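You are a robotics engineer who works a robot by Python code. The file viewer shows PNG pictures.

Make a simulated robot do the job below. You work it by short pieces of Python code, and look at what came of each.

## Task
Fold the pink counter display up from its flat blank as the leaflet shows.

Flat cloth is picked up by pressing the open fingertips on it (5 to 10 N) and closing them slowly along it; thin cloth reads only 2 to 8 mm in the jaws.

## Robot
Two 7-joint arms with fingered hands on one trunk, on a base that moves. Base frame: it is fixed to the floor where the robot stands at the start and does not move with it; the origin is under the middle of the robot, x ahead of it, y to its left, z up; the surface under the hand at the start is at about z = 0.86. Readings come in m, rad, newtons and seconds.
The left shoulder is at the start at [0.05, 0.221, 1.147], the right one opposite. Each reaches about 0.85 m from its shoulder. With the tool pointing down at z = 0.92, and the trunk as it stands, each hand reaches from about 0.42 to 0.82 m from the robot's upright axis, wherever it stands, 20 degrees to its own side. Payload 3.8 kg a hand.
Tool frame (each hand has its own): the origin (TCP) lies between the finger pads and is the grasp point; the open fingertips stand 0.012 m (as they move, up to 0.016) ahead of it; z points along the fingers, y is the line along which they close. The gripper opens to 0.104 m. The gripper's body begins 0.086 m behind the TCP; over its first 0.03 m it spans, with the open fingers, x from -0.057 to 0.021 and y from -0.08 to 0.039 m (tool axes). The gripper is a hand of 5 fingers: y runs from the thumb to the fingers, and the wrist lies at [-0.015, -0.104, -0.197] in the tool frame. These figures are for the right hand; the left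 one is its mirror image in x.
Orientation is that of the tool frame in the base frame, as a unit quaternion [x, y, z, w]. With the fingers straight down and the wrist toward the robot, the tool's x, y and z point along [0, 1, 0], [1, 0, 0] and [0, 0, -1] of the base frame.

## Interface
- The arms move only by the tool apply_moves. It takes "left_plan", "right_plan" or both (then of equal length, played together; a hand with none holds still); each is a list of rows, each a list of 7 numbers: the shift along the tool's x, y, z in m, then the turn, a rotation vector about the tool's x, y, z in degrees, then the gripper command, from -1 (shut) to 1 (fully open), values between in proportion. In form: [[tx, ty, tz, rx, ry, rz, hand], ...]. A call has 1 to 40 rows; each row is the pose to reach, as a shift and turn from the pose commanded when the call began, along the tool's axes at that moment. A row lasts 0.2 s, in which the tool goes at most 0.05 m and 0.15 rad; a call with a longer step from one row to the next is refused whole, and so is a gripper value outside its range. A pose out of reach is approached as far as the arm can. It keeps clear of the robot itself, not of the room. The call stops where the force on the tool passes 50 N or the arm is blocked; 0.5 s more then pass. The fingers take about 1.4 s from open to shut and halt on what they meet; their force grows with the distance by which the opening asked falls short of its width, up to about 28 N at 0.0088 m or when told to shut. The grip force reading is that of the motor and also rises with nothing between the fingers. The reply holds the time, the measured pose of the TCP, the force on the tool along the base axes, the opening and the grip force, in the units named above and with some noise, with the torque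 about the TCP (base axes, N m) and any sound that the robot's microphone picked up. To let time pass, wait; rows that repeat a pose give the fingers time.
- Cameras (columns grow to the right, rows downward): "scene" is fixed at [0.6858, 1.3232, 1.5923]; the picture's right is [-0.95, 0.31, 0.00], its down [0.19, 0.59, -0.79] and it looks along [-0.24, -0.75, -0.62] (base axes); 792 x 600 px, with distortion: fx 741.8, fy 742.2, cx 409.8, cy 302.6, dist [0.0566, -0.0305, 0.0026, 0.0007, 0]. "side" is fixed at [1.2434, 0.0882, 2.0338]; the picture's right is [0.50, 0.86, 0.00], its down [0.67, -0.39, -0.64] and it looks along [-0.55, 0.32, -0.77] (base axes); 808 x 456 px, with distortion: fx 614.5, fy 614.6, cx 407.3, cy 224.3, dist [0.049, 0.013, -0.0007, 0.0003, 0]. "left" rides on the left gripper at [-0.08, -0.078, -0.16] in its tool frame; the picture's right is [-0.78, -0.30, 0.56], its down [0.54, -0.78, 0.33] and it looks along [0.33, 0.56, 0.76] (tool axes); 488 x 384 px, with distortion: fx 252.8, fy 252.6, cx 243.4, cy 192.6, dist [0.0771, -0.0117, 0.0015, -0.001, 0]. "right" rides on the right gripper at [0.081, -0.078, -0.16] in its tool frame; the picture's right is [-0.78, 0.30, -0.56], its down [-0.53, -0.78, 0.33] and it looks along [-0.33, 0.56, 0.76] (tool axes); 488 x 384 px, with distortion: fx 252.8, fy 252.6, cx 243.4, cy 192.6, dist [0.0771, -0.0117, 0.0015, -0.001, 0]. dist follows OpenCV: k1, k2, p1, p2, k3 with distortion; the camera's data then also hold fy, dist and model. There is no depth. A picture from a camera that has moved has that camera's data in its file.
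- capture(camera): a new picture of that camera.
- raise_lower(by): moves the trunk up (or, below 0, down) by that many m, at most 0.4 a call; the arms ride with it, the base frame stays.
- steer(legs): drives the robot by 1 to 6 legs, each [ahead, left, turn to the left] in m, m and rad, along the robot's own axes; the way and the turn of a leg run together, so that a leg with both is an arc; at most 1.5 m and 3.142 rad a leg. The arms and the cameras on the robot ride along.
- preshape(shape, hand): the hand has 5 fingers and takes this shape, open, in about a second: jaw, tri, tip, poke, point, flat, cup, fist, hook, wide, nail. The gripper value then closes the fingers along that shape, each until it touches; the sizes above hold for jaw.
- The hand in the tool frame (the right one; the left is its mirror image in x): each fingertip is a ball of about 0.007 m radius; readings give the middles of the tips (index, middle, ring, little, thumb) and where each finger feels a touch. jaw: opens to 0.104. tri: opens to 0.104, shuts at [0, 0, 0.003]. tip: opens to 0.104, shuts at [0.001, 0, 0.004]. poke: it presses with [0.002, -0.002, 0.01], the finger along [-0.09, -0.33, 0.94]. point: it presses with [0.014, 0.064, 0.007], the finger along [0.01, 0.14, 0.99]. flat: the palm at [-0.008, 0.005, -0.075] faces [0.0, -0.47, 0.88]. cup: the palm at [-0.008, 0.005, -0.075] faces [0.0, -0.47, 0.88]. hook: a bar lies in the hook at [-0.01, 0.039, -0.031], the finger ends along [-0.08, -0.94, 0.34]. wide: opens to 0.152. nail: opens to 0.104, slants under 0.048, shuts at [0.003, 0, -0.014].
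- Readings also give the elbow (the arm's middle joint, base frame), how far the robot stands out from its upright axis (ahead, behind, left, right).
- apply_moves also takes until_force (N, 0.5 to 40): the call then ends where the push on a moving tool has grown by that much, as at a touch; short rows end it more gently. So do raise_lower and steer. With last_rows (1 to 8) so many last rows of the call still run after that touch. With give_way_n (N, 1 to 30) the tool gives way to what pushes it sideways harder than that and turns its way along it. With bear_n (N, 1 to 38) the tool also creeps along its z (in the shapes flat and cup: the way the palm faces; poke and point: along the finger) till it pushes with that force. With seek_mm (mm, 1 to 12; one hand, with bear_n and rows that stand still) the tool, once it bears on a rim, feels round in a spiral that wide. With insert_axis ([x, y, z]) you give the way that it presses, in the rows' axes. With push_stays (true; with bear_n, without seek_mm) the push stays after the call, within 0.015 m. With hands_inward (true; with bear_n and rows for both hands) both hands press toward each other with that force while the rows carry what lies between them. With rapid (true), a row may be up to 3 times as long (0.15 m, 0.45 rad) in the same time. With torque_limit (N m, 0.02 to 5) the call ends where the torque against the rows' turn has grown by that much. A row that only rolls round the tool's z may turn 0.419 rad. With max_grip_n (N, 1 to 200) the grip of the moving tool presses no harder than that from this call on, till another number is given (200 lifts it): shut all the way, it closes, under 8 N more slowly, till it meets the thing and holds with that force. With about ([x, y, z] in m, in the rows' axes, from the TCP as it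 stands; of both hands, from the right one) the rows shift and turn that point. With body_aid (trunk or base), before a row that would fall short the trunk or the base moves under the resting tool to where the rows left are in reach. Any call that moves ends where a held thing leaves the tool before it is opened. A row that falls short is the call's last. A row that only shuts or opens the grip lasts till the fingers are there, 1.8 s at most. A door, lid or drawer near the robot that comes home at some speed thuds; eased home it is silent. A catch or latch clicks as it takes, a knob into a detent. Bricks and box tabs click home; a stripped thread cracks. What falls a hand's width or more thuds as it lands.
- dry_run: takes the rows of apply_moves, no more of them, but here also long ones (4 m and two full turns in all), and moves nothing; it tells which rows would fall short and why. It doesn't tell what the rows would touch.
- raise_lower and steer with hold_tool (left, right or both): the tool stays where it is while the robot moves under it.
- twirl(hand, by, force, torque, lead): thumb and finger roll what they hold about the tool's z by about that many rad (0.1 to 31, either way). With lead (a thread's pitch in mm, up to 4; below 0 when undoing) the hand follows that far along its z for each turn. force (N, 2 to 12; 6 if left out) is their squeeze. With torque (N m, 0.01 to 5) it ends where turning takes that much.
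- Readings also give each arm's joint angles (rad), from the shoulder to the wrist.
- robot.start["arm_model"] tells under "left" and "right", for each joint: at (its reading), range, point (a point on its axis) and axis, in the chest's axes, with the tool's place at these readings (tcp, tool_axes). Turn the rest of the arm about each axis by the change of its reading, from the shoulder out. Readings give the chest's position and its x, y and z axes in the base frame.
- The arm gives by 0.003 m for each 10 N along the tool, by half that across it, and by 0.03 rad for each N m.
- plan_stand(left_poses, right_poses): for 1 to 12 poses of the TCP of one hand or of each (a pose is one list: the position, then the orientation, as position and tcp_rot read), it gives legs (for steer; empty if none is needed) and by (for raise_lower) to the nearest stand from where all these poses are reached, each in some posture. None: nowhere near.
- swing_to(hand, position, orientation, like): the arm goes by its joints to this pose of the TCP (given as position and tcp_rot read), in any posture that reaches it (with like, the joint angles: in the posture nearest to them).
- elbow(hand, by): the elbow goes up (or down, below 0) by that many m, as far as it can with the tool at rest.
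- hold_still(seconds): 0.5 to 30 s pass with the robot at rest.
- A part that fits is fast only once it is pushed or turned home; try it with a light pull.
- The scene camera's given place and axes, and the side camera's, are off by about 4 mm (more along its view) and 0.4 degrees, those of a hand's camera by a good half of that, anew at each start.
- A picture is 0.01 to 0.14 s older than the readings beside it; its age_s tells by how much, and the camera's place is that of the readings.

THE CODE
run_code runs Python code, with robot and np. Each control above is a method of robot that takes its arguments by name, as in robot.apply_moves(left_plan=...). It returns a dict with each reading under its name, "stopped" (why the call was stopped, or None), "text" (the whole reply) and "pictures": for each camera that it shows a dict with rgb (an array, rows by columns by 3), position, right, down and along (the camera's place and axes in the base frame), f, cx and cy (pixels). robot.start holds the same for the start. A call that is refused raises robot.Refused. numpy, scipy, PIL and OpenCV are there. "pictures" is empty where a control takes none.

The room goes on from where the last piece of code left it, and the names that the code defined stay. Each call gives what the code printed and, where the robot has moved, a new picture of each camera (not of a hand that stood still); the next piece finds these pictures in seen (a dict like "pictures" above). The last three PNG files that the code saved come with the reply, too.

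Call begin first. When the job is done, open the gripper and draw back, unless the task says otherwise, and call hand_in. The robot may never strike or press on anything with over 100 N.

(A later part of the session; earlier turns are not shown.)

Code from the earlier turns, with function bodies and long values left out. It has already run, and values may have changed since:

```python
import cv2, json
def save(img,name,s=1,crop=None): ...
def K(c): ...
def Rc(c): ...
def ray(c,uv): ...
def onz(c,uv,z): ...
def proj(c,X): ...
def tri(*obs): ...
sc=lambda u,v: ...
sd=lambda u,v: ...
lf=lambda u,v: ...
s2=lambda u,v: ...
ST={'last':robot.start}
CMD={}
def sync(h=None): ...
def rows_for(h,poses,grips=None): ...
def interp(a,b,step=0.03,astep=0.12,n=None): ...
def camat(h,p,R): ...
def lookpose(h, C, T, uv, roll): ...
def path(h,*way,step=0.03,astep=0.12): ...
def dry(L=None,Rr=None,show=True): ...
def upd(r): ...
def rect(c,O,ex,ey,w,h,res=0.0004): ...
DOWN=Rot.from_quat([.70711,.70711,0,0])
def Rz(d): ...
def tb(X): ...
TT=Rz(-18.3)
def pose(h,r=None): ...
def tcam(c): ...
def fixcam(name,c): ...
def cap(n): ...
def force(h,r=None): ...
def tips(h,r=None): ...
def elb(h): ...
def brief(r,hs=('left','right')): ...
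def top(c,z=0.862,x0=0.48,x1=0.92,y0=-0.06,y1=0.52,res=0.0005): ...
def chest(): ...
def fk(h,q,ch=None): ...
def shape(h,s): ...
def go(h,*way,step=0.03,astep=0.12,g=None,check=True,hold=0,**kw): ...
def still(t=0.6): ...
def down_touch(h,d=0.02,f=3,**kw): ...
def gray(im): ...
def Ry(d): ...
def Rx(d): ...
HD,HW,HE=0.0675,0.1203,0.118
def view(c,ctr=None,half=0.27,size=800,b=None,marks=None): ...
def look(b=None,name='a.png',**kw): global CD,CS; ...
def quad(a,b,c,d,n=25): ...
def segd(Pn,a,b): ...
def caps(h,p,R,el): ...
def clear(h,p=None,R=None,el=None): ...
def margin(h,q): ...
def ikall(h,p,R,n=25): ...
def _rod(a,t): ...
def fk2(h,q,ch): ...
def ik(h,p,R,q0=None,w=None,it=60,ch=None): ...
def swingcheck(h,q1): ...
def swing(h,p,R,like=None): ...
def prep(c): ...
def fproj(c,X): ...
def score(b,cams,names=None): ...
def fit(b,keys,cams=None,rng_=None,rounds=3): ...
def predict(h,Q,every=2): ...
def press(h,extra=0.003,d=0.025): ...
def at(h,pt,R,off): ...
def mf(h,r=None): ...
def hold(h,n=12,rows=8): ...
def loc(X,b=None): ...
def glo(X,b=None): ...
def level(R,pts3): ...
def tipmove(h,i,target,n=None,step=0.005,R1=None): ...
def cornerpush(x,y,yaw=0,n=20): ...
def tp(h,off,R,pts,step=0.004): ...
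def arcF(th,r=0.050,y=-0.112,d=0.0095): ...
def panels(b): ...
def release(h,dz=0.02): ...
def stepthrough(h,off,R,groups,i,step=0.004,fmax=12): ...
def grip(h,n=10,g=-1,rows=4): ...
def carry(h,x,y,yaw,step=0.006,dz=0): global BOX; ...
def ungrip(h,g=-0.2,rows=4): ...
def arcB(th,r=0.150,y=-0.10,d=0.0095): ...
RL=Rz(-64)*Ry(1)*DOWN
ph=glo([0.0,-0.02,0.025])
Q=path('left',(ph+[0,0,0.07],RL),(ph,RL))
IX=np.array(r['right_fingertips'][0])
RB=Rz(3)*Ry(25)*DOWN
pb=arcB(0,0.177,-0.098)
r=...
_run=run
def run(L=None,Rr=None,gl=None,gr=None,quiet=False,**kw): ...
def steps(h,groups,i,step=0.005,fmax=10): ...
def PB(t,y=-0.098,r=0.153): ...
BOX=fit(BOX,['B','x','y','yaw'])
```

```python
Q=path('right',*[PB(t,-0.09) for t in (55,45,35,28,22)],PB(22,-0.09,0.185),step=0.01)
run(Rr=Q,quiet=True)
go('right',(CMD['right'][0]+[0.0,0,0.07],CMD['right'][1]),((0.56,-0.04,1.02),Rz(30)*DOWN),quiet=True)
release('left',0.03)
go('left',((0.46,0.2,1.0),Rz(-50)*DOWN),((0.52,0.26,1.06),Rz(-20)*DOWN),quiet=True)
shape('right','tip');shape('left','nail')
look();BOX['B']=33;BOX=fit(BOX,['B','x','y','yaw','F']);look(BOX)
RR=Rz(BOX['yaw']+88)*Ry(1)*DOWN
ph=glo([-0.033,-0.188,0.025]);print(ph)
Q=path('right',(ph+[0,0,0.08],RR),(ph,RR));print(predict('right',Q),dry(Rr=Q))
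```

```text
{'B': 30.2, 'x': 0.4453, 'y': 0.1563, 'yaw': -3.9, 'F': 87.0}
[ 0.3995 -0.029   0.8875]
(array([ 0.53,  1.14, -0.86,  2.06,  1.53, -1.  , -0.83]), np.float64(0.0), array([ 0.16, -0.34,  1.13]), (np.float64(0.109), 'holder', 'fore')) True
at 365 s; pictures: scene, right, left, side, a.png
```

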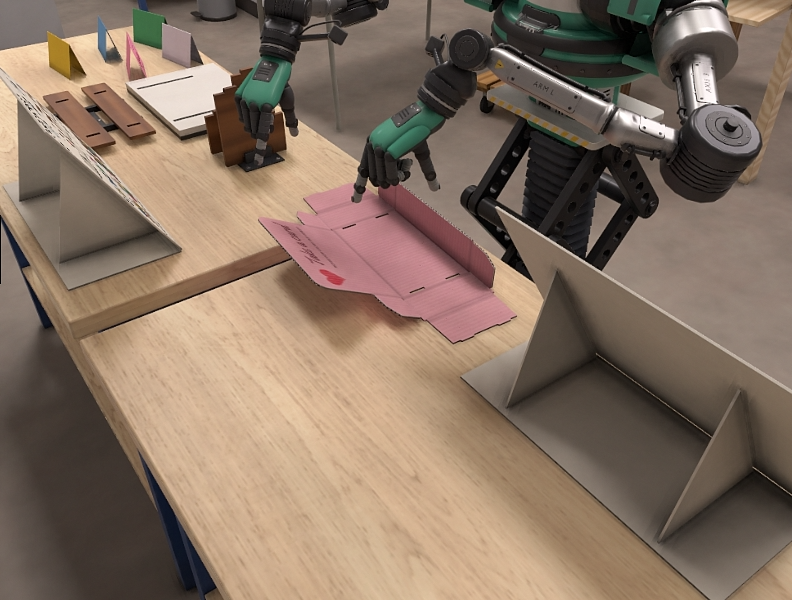

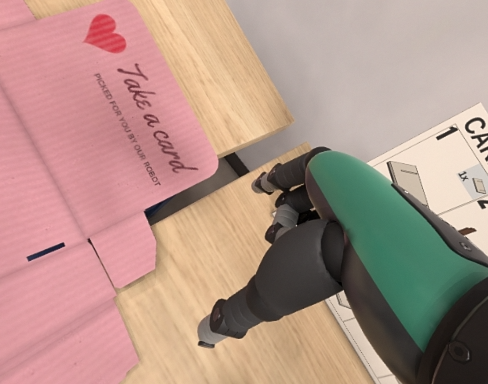

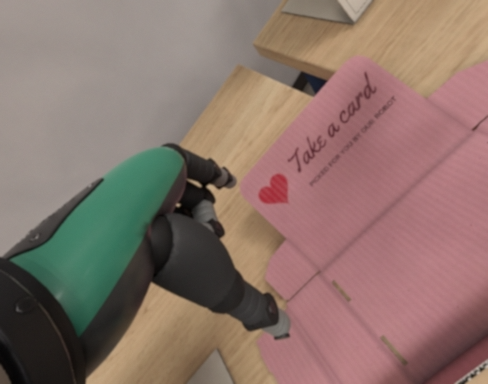

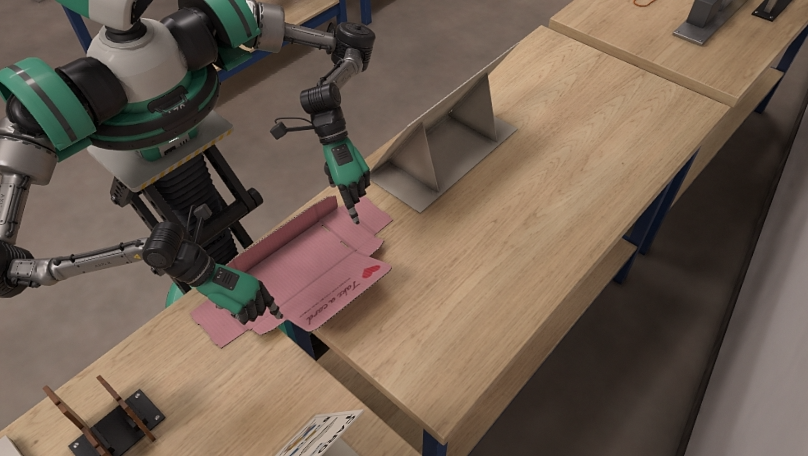

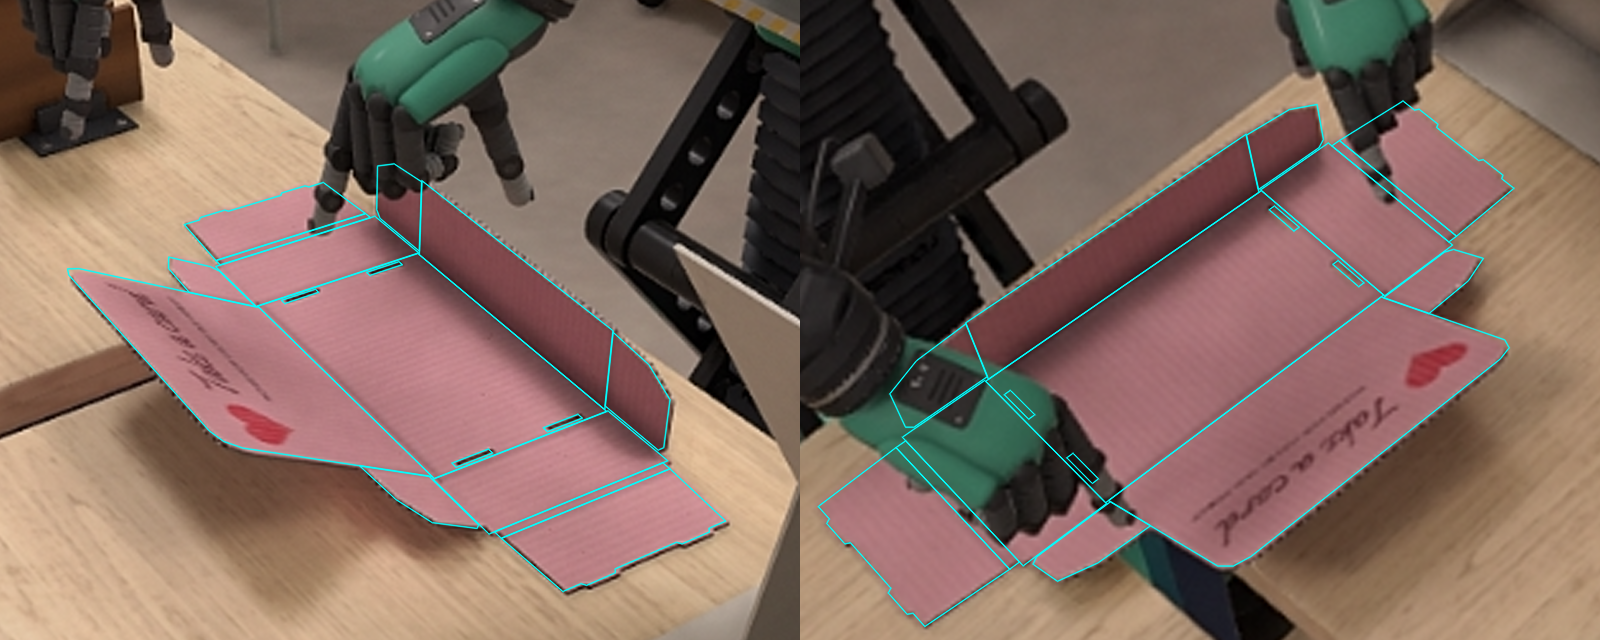

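```python
go('right',(ph+[0,0,0.08],RR),(ph,RR),g=-0.1,hold=1,quiet=True);down_touch('right',0.02,3,quiet=True);hold('right',18,10)
r=ungrip('left',0.1,5);IXL=np.array(r['left_fingertips'][0]);print(IXL)
def PB(t,y=-0.065,r=0.153,d=0.0095): return at('left',arcB(t,r,y,d),Rz(-8)*Ry(max(20-t*0.3,-8))*DOWN,IXL)
a=PB(22,r=0.182)
Q=path('left',(a[0]+[0,0,0.1],a[1]),a);print(predict('left',Q))
go('left',(a[0]+[0,0,0.1],a[1]),(a[0]+[0,0,0.04],a[1]),quiet=True);go('left',a,step=0.01,hold=1,quiet=True)
ok=steps('left',[[PB(22)],[PB(t) for t in (30,37,44,51)],[PB(t) for t in (58,65,72,79)],[PB(t) for t in (86,93,100)]],0,0.008,6)
look();BOX['B']=98;BOX=fit(BOX,['B','x','y','yaw']);look(BOX)
```

```text
t=373.4 stop=None
 right p=[ 0.3999 -0.0289  0.8762] F=[-2.5 -1.9 19.4] w=0.0466 elbow=[ 0.16 -0.34  1.13]
  | left_mean force: [0.09, -0.1, -0.06]
  | right_mean force: [-0.02, -1.47, 16.29]
  | right_touch: [[0.0033, 0.032, 0.0114], -, -, -, [0.0043, -0.0349, 0.0114]]
[-0.0003  0.0363 -0.0069]
(array([ 1.22, -0.02, -1.19,  0.86,  0.76, -1.27,  0.7 ]), np.float64(0.0001), array([0.34, 0.32, 1.15]), (np.float64(0.107), 'leaflet', 'elbow'))
[ 0.2103 -0.0636  0.0375] [ 1. -0.  1.] [-2.1 -3.1 18.4] [[-0.001, 0.043, -0.023], [0.012, 0.036, -0.023], None, None, None]
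[ 0.1714 -0.0653  0.1023] [1.4 0.4 0.4] [-2.2 -3.1 18.1] [[0.0, 0.032, -0.01], [0.012, 0.039, -0.025], None, None, None]
[ 0.1112 -0.0643  0.138 ] [ 3.3  0.7 -1.4] [-1.9 -2.4 17.7] [[0.001, 0.036, -0.008], [0.013, 0.038, -0.025], None, None, None]
[ 0.0265 -0.0668  0.1464] [2.4 0.7 3.3] [-2.3 -1.7 18.7] [[-0.005, 0.007, -0.011], None, None, None, None]
{'B': 108.0, 'x': 0.4412, 'y': 0.159, 'yaw': -2.5}
at 392 s; pictures: scene, right, left, side, a.png
```

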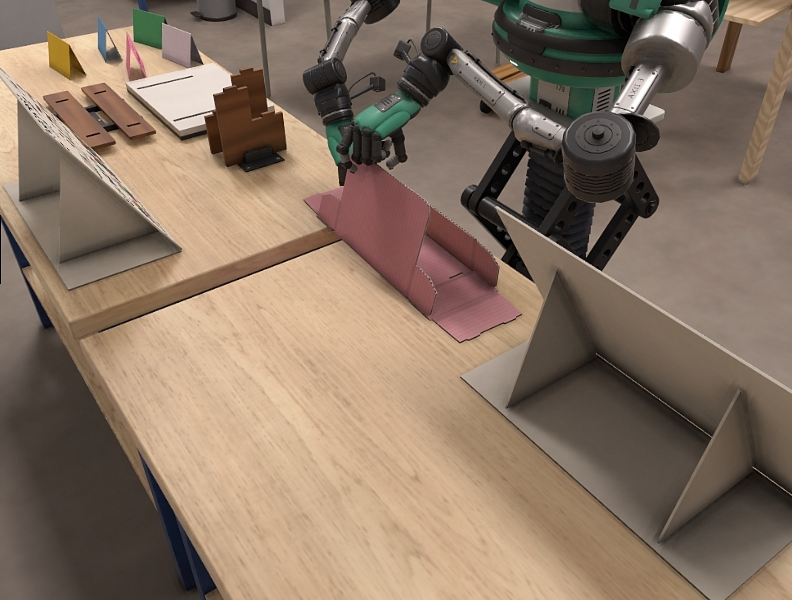

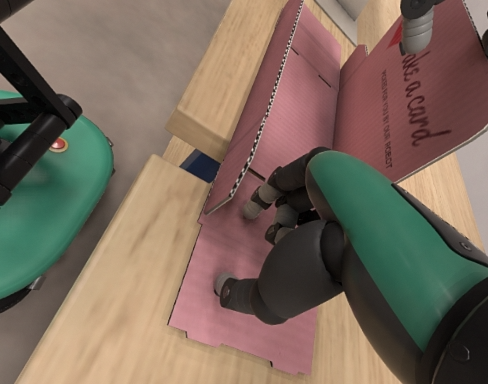

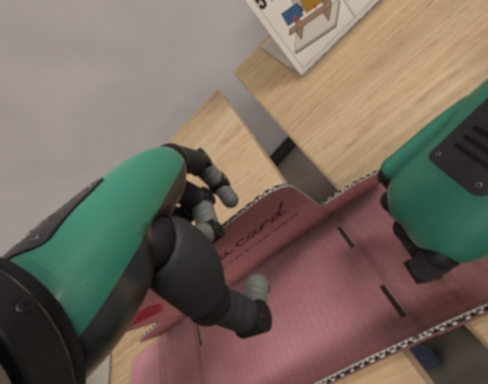

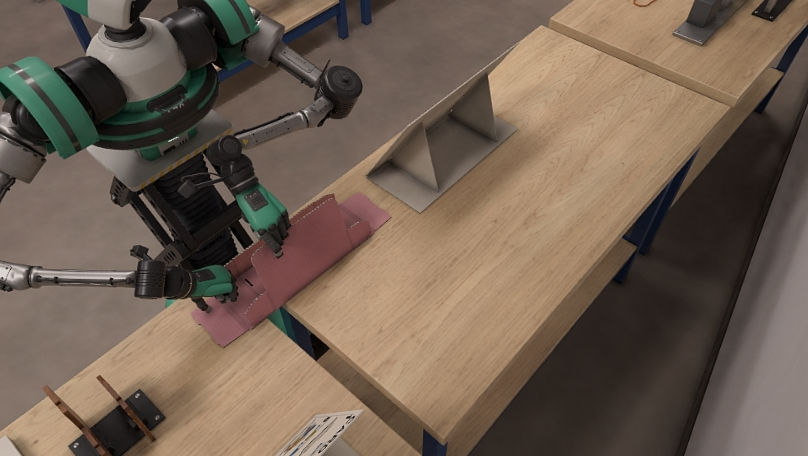

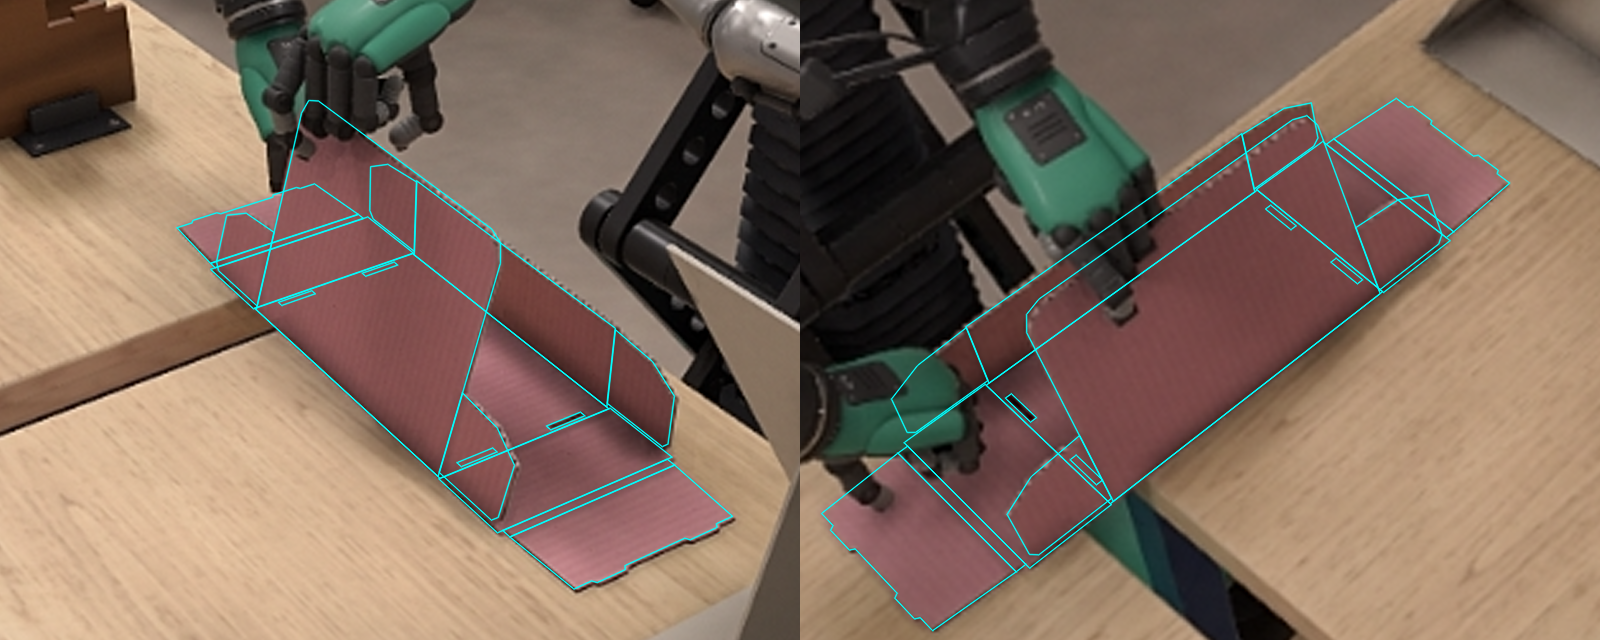

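```python
print(ST['last']['text'][:900])
r=still(0.8);print(r['text'][:900]);print(loc(tips('left')),CMD['left'][0]-pose('left')[0])
look();BOX=fit(BOX,['B']);look(BOX)
```

```text
clock: 391.6
left_position: [0.4049, 0.2323, 0.9934]
left_tcp_rot: [0.64, 0.766, 0.055, 0.036]
left_wrist_force: [1.8, 0.1, 0.3]
left_mean force: [2.09, 1.48, 3.33]
left_torque: [-0.03, 0.04, 0.05]
left_grip_width: 0.0341
left_gripper_force: 0.0
left_shape: nail
left_fingertips: [[-0.0039, 0.0125, -0.0141], [0.01, 0.004, -0.0397], [0.0249, -0.0072, -0.0551], [0.0358, -0.008, -0.0618], [-0.0007, -0.0371, -0.008]]
left_touch: [[-0.0048, 0.0071, -0.0109], -, -, -, -]
left_joint angles: [1.115, 0.419, -1.391, 2.122, 0.382, -1.66, 1.351]
left_elbow: [0.1625, 0.5228, 1.1205]
right_position: [0.3895, 0.0995, 0.875]
right_tcp_rot: [-0.11, 0.994, 0.001, 0.003]
right_wrist_force: [-2.5, -1.7, 17.4]
right_mean force: [-1.61, -2.31, 18.71]
right_still pressing with: 18
right_torque: [0.56, 0.19, 0.11]
right_grip_width: 0.0464
right_gripper_force: 0.0
right_shape: tip
right_fingertips: [[0.0001, 0.03
clock: 393.0
left_position: [0.4049, 0.2318, 0.9936]
left_tcp_rot: [0.64, 0.766, 0.054, 0.035]
left_wrist_force: [0.1, 0.6, 1.4]
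left_mean force: [0.48, -0.11, 1.77]
left_torque: [0.02, 0.0, -0.03]
left_grip_width: 0.0567
left_gripper_force: 0.1
left_shape: nail
left_fingertips: [[0.0, 0.0351, -0.0081], [0.0088, -0.0035, -0.0478], [0.0249, -0.0072, -0.0551], [0.0358, -0.008, -0.0618], [-0.0007, -0.0371, -0.008]]
left_touch: [-, [0.0104, 0.0078, -0.0237], -, -, -]
left_joint angles: [1.117, 0.419, -1.388, 2.121, 0.387, -1.658, 1.347]
left_elbow: [0.1624, 0.5255, 1.123]
right_position: [0.3899, 0.0996, 0.8749]
right_tcp_rot: [-0.109, 0.994, -0.001, 0.005]
right_wrist_force: [-1.0, -1.5, 17.2]
right_mean force: [-1.69, -1.28, 17.33]
right_still pressing with: 18
right_torque: [0.41, 0.14, 0.01]
right_grip_width: 0.0466
right_gripper_force: 0.0
right_shape: tip
right_fingertips: [[0.0001, 0.
[[ 0.0525 -0.0687  0.1436]
 [ 0.0101 -0.0563  0.1782]
 [ 0.0071 -0.04    0.1852]
 [ 0.0065 -0.0291  0.1919]
 [-0.0188 -0.0624  0.1343]] [-0.0008  0.0003  0.0093]
{'B': 106.9}
at 393 s; pictures: scene, side, a.png
```

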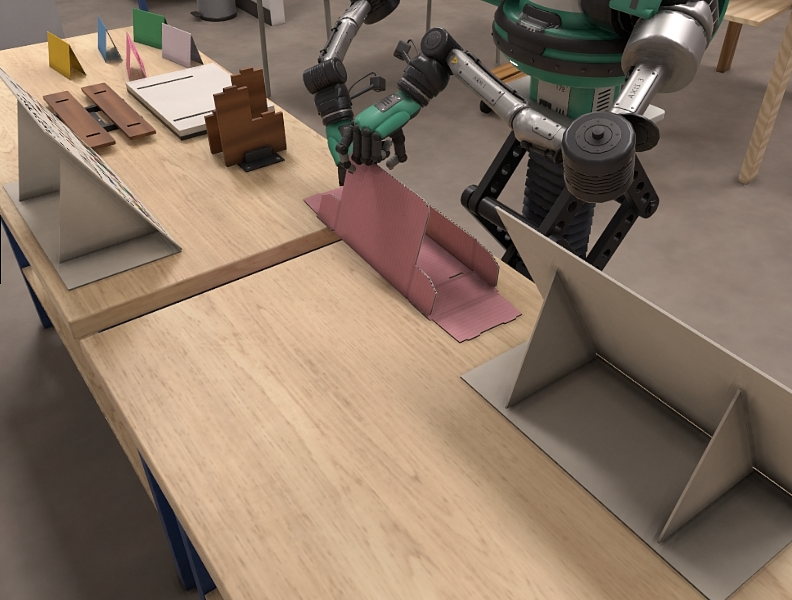

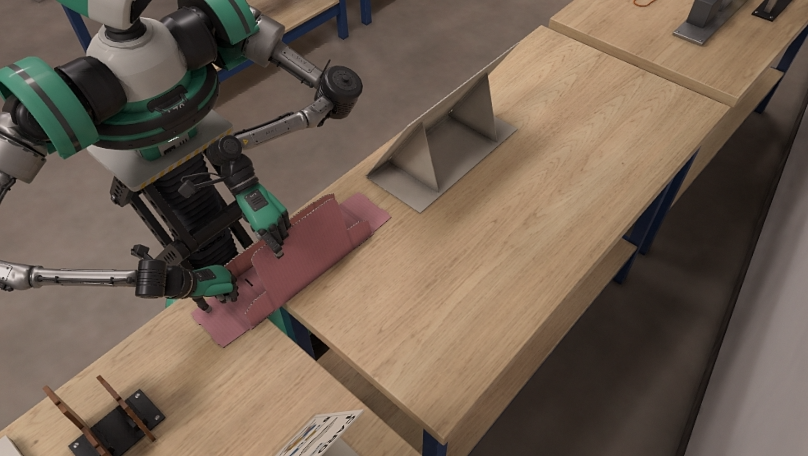

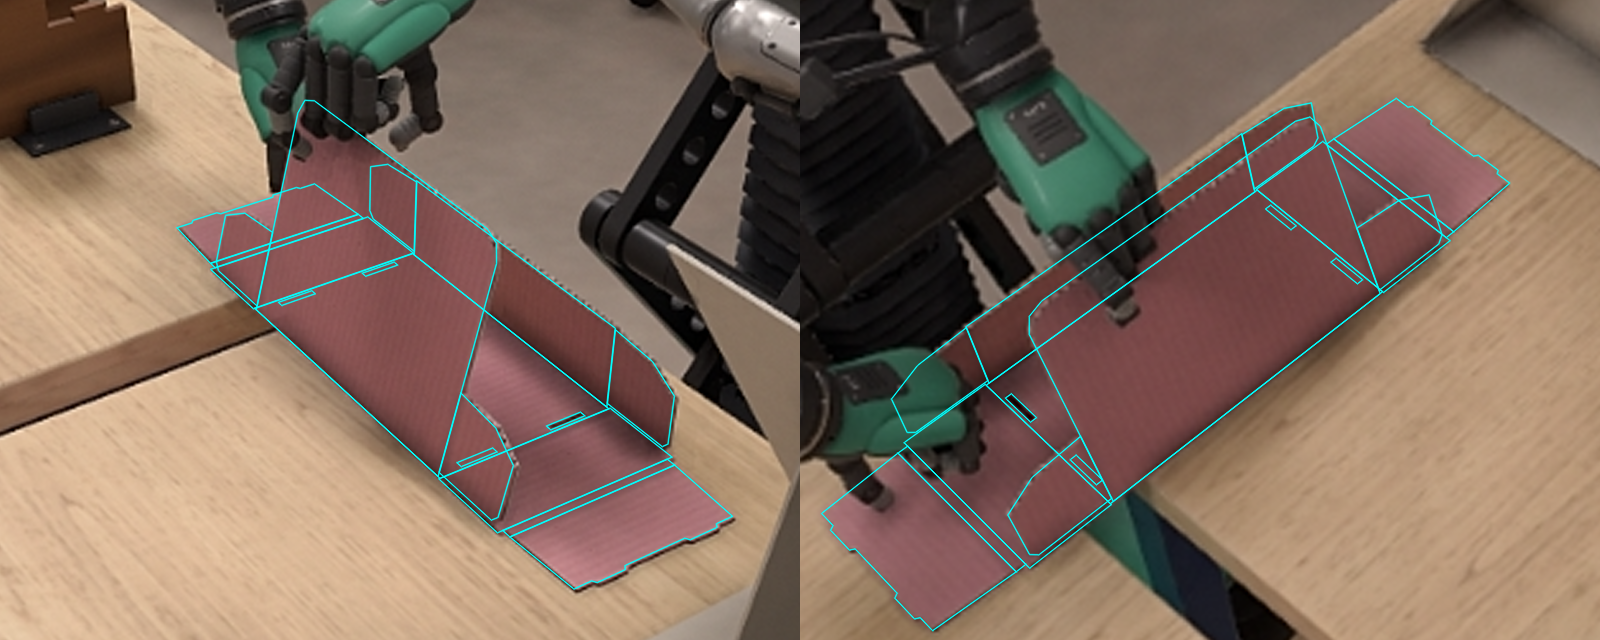

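```python
def release(h,dz=0.025):
    sync(h);p,R=CMD[h];r=go(h,(p+[0,0,dz+0.01],R),step=0.01,check=False,quiet=True,hold=1);sync(h);return r
sync('left')
ok=steps('left',[[PB(104)],[PB(t) for t in (110,116)],[PB(t) for t in (120,125)]],0,0.005,6)
look();BOX['B']=124;BOX=fit(BOX,['B']);look(BOX,'b.png')
Q=path('left',*[PB(t) for t in (115,105,95,85,80)],step=0.008);run(L=Q+[Q[-1]]*3,quiet=True)
look();BOX['B']=89;BOX=fit(BOX,['B','x','y','yaw']);look(BOX)
```

```text
[ 0.0372 -0.0649  0.1503] [ 0.8 -0.2 -0.3] [-1.9 -0.6 17. ] [[0.0, 0.03, -0.006], None, None, None, None]
[ 0.0066 -0.0641  0.1416] [ 1.2 -0.1 -0.1] [-1.4 -0.1 17.4] [[-0.001, 0.03, -0.004], None, None, None, None]
[-0.0148 -0.0651  0.1319] [1.3 0.5 0.3] [-1.5  0.1 16.7] [[-0.001, 0.03, -0.004], None, None, None, None]
{'B': 125.7}
{'B': 93.5, 'x': 0.4412, 'y': 0.1593, 'yaw': -2.4}
at 404 s; pictures: scene, left, side, b.png, a.png
```

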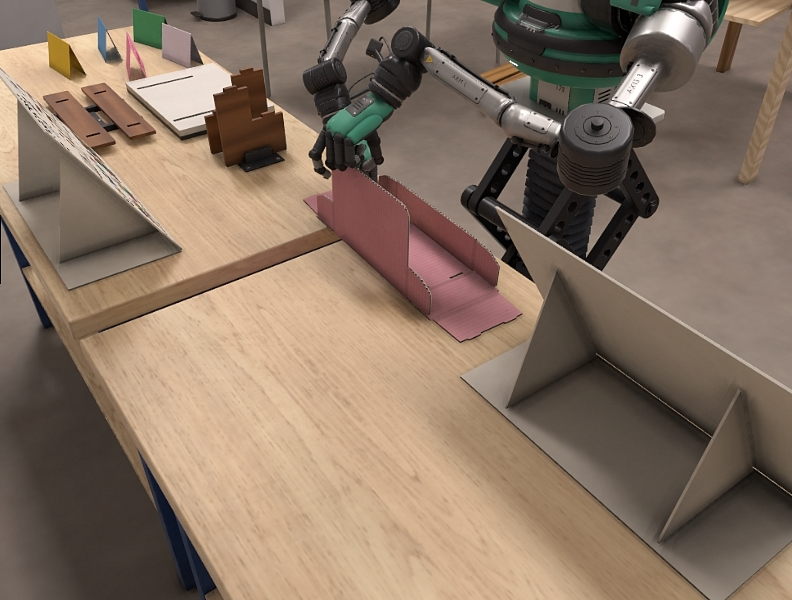

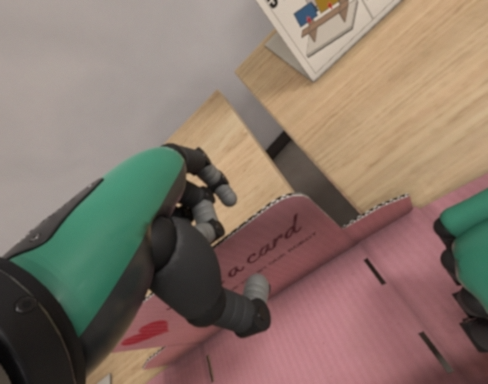

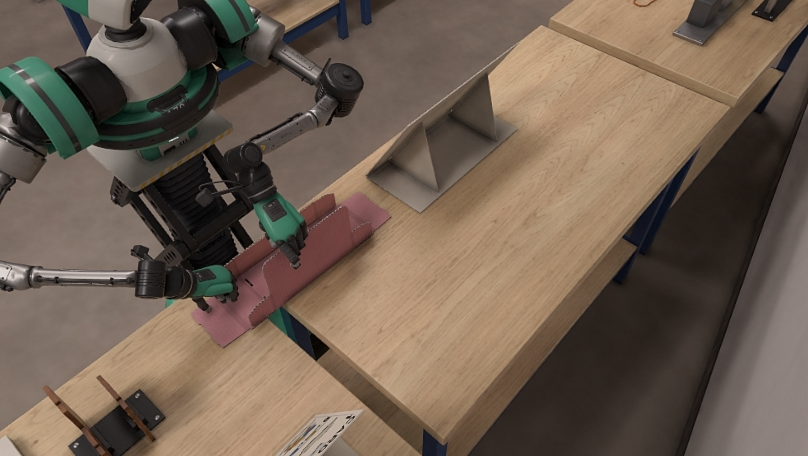

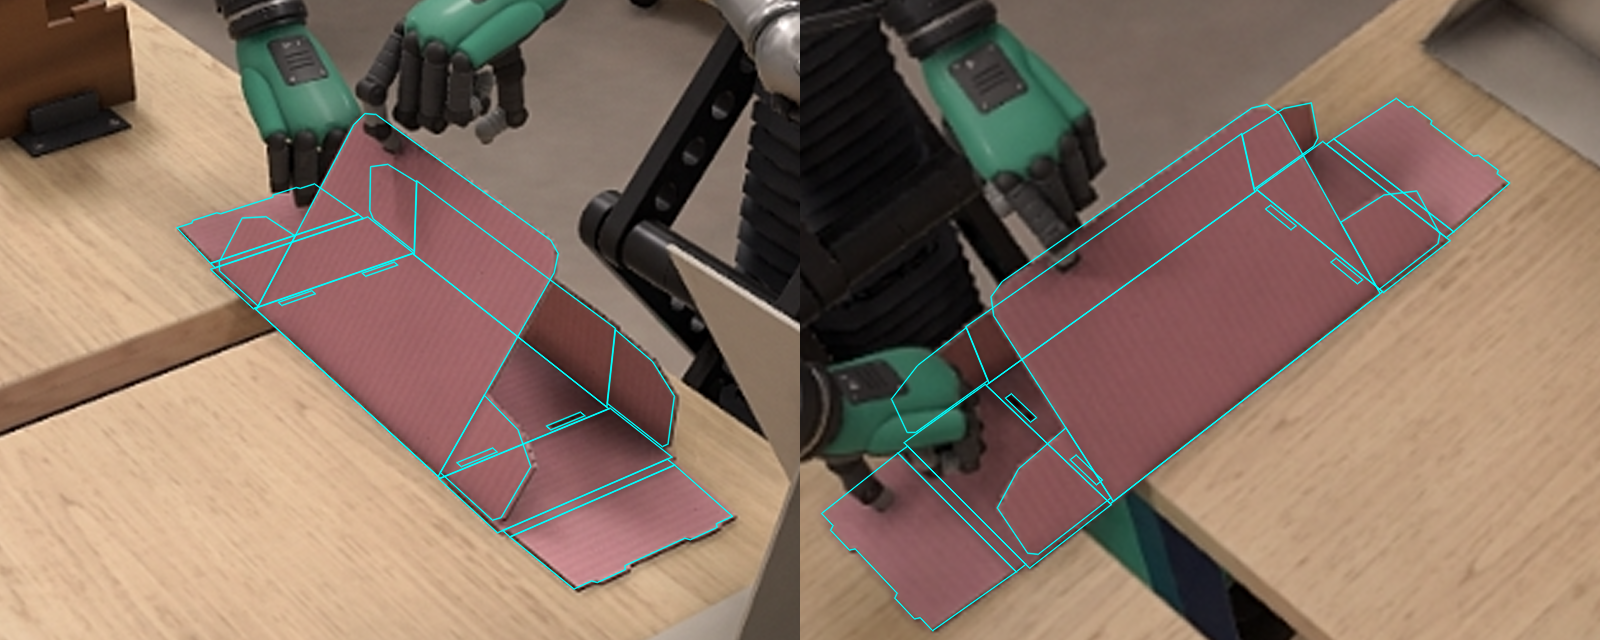

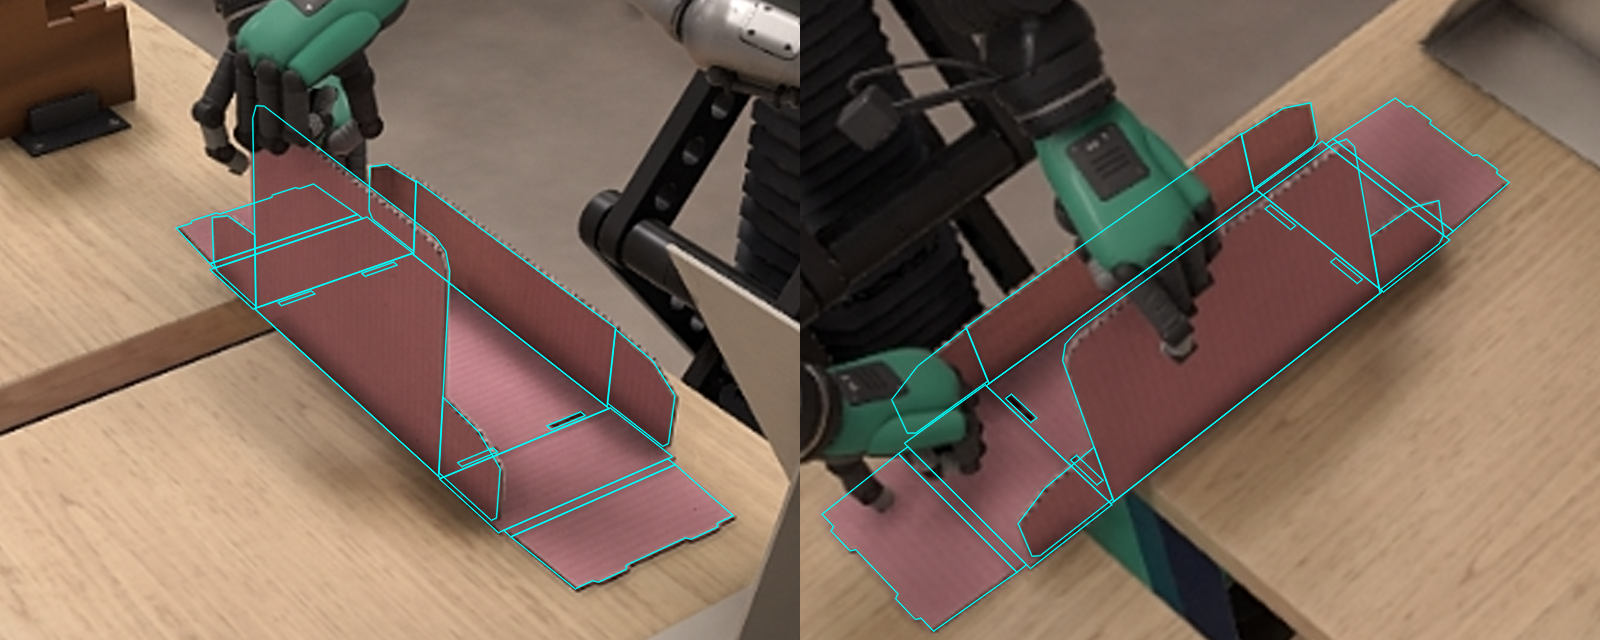

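```python
go('left',(CMD['left'][0]+[0,0,0.07],CMD['left'][1]),((0.55,0.27,1.10),Rz(-10)*DOWN),quiet=True)
release('right',0.03)
go('right',(CMD['right'][0]+[0,-0.02,0.08],CMD['right'][1]),((0.52,-0.06,1.05),Rz(50)*DOWN),quiet=True)
r=upd(robot.steer(legs=[[-0.14,0.02,0]]));print(brief(r),TT.apply(r['robot x, y, heading'][:2]+[0]),clear('left'))
shape('left','point');still(0.8)
look();CR=cap('right');CL=cap('left')
BOX=fit(BOX,['x','y','yaw','F','B','FL','FR','BL','BR'],[CS,CD,CL,CR],rng_={k:8 for k in ('F','B','FL','FR','BL','BR')});look(BOX)
def wire(c,b,s=2):
    im=cv2.resize(np.asarray(c['rgb']).astype(np.uint8),None,fx=s,fy=s,interpolation=cv2.INTER_CUBIC)
    for k,pl in panels(b).items():
        pl=np.vstack([np.linspace(a,e,8) for a,e in zip(pl,np.roll(pl,-1,0))])
        Y=(pl-c['position'])@Rc(c).T;ok=(Y[:,2]>0.02)&((Y[:,0]**2+Y[:,1]**2)<2.2*Y[:,2]**2)
        q=(proj(c,pl)+.5)*s-.5
        for i in range(len(q)-1):
            if ok[i] and ok[i+1]: cv2.line(im,tuple((q[i]*16).astype(int).tolist()),tuple((q[i+1]*16).astype(int).tolist()),(0,255,255),1,cv2.LINE_AA,4)
    return im
save(np.hstack([wire(CL,BOX),wire(CR,BOX)]),'b.png')
```

```text
t=412.9 stop=None
 left p=[0.4122 0.2892 1.0982] F=[-0.3 -1.   0.1] w=0.0568 elbow=[0.13 0.57 1.18]
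 right p=[ 0.3808 -0.0395  1.0486] F=[-1.   0.8 -0.2] w=0.0467 elbow=[ 0.07 -0.32  1.16] [-0.0886  0.1533  0.    ] (np.float64(0.149), 'leaflet', 'palm')
{'x': 0.4426, 'y': 0.159, 'yaw': -2.5, 'F': 87.0, 'B': 92.4, 'FL': -0.3, 'FR': -0.4, 'BL': 2.5, 'BR': 1.8}
at 415 s; pictures: scene, right, left, side, a.png, b.png
```

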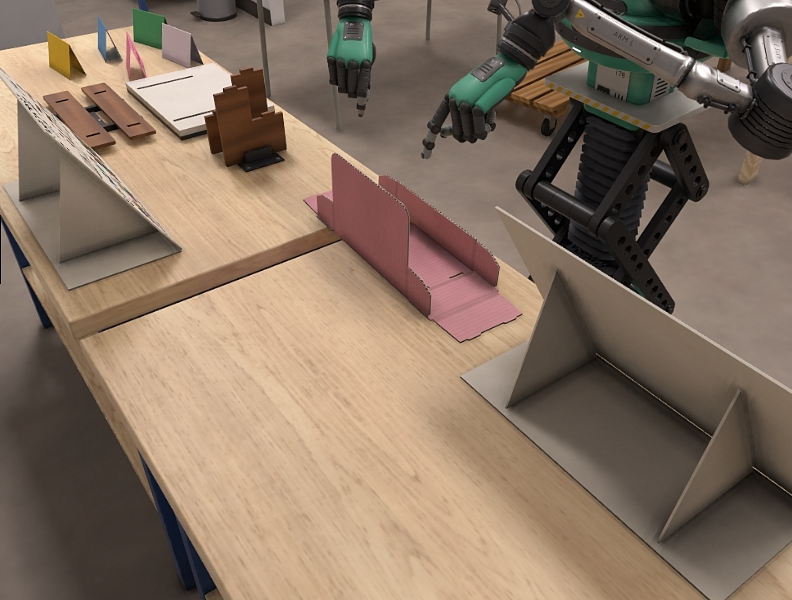

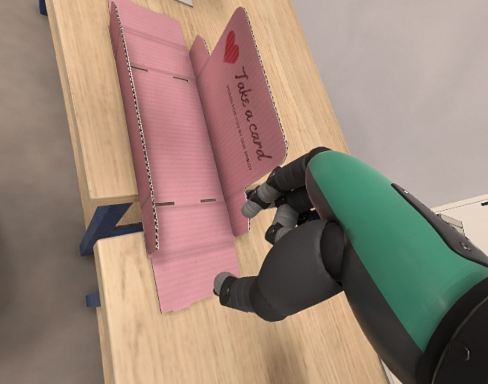

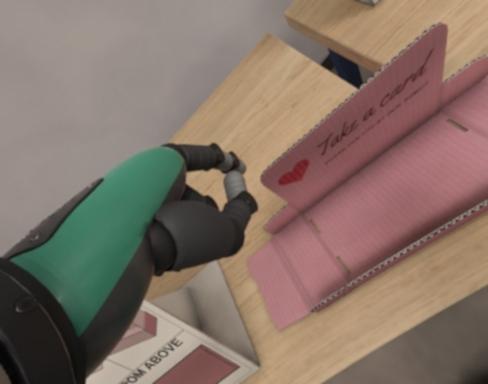

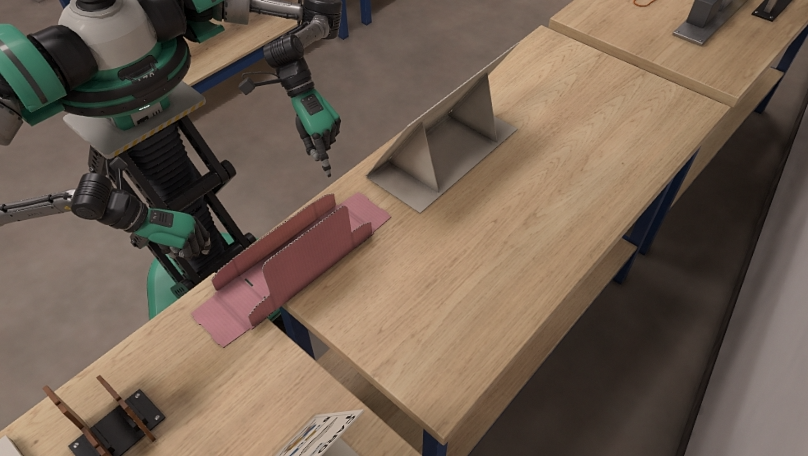

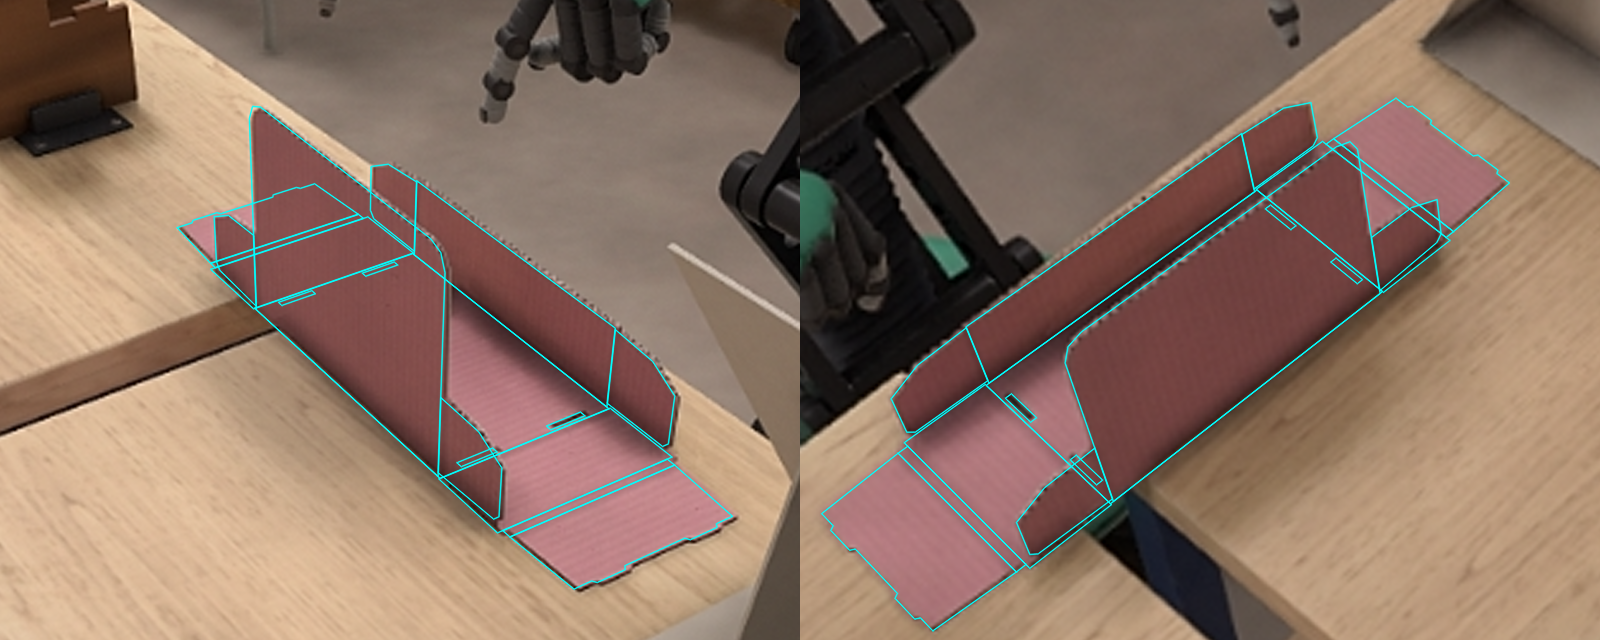

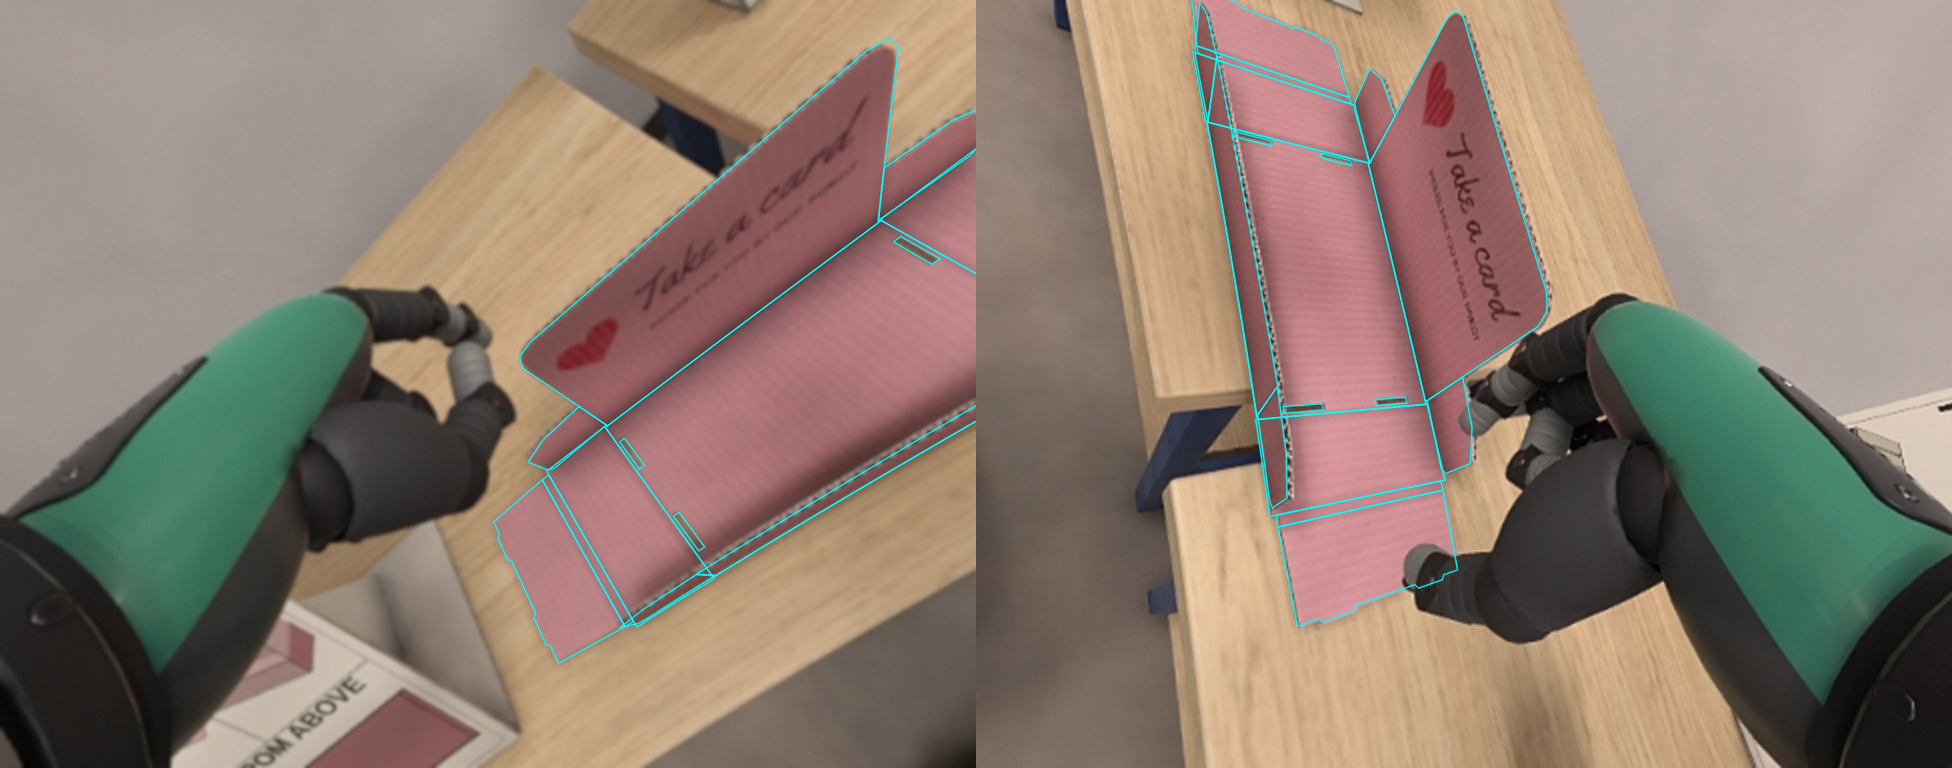

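```python
BOX.update(F=88,FL=0,FR=0,BL=0,BR=0)
def holdbase(h,lx,ly,g=0.4,n=17,yaw=88,zup=0.12):
    R=Rz(BOX['yaw']+(yaw if h=='right' else -yaw))*Ry(1)*DOWN
    ph=glo([lx,ly,0.026])
    Q=path(h,(ph+[0,0,zup],R),(ph,R));pr_=predict(h,Q);print(pr_)
    assert pr_[3][0]>0.025
    go(h,(ph+[0,0,zup],R),g=g,hold=2,quiet=True);go(h,(ph,R),step=0.015,quiet=True)
    down_touch(h,0.022,3,quiet=True);return hold(h,n,10)
holdbase('right',-0.018,-0.03)
def arcE(nm,c,r=0.043,z=0.045,d=0.0095):
    sx=-1 if nm[0]=='F' else 1;sy=1 if nm[1]=='L' else -1;a=np.radians(c)
    return glo([sx*(HD-r*np.sin(a)+d*np.cos(a)),sy*(HE+r*np.cos(a)+d*np.sin(a)),z])
IXP={'left':np.array([-0.014,0.064,-0.001]),'right':np.array([0.014,0.064,-0.001])}
RE=Rz(-5)*DOWN
def PE(h,nm,c,**k): return at(h,arcE(nm,c,**k),RE,IXP[h])
a=PE('left','FL',0,d=0.018)
Q=path('left',(a[0]+[0,0,0.08],RE),a,*[PE('left','FL',c) for c in range(0,131,10)]);print(predict('left',Q),dry(L=Q))
go('left',(a[0]+[0,0,0.08],RE),a,hold=1,quiet=True)
ok=steps('left',[[PE('left','FL',c) for c in cs] for cs in ((0,15,30),(45,60,75),(90,100,110))],0,0.006,5)
look();CL=cap('left');BOX['FL']=105;BOX=fit(BOX,['FL'],[CS,CD,CL]);look(BOX);save(np.hstack([wire(CL,BOX),wire(cap('right'),BOX)]),'b.png')
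```

```text
(array([ 0.95,  0.42, -1.01,  1.29,  1.4 , -1.19, -0.88]), np.float64(0.0001), array([ 0.16, -0.16,  1.09]), (np.float64(0.212), 'holder', 'elbow'))
t=424.9 stop=None
 right p=[0.4241 0.1311 0.8753] F=[-0.7 -0.2 15.7] w=0.0685 elbow=[ 0.16 -0.16  1.08]
  | left_mean force: [0.1, 0.0, -0.08]
  | right_mean force: [-0.81, -0.81, 14.92]
  | right_touch: [[0.0033, 0.0453, 0.0097], -, -, -, [0.0043, -0.0455, 0.0111]]
(array([ 0.83,  0.89, -1.19,  2.1 ,  0.47, -1.26,  1.11]), np.float64(0.0001), array([0.08, 0.58, 1.11]), (np.float64(0.092), 'leaflet', 'palm')) True
[-0.0556  0.1635  0.0469] [-1.4  0.5 -0.4] [-0.4 -0.3 16. ] [[-0.018, 0.068, -0.003], None, None, None, None]
[-0.0363  0.1461  0.0433] [-7.6  9.   3. ] [ 4.6 -4.6 16.7] [[-0.016, 0.062, 0.008], None, None, None, None]
HALT
{'FL': 88.9}
at 433 s; pictures: scene, right, left, side, a.png, b.png
```

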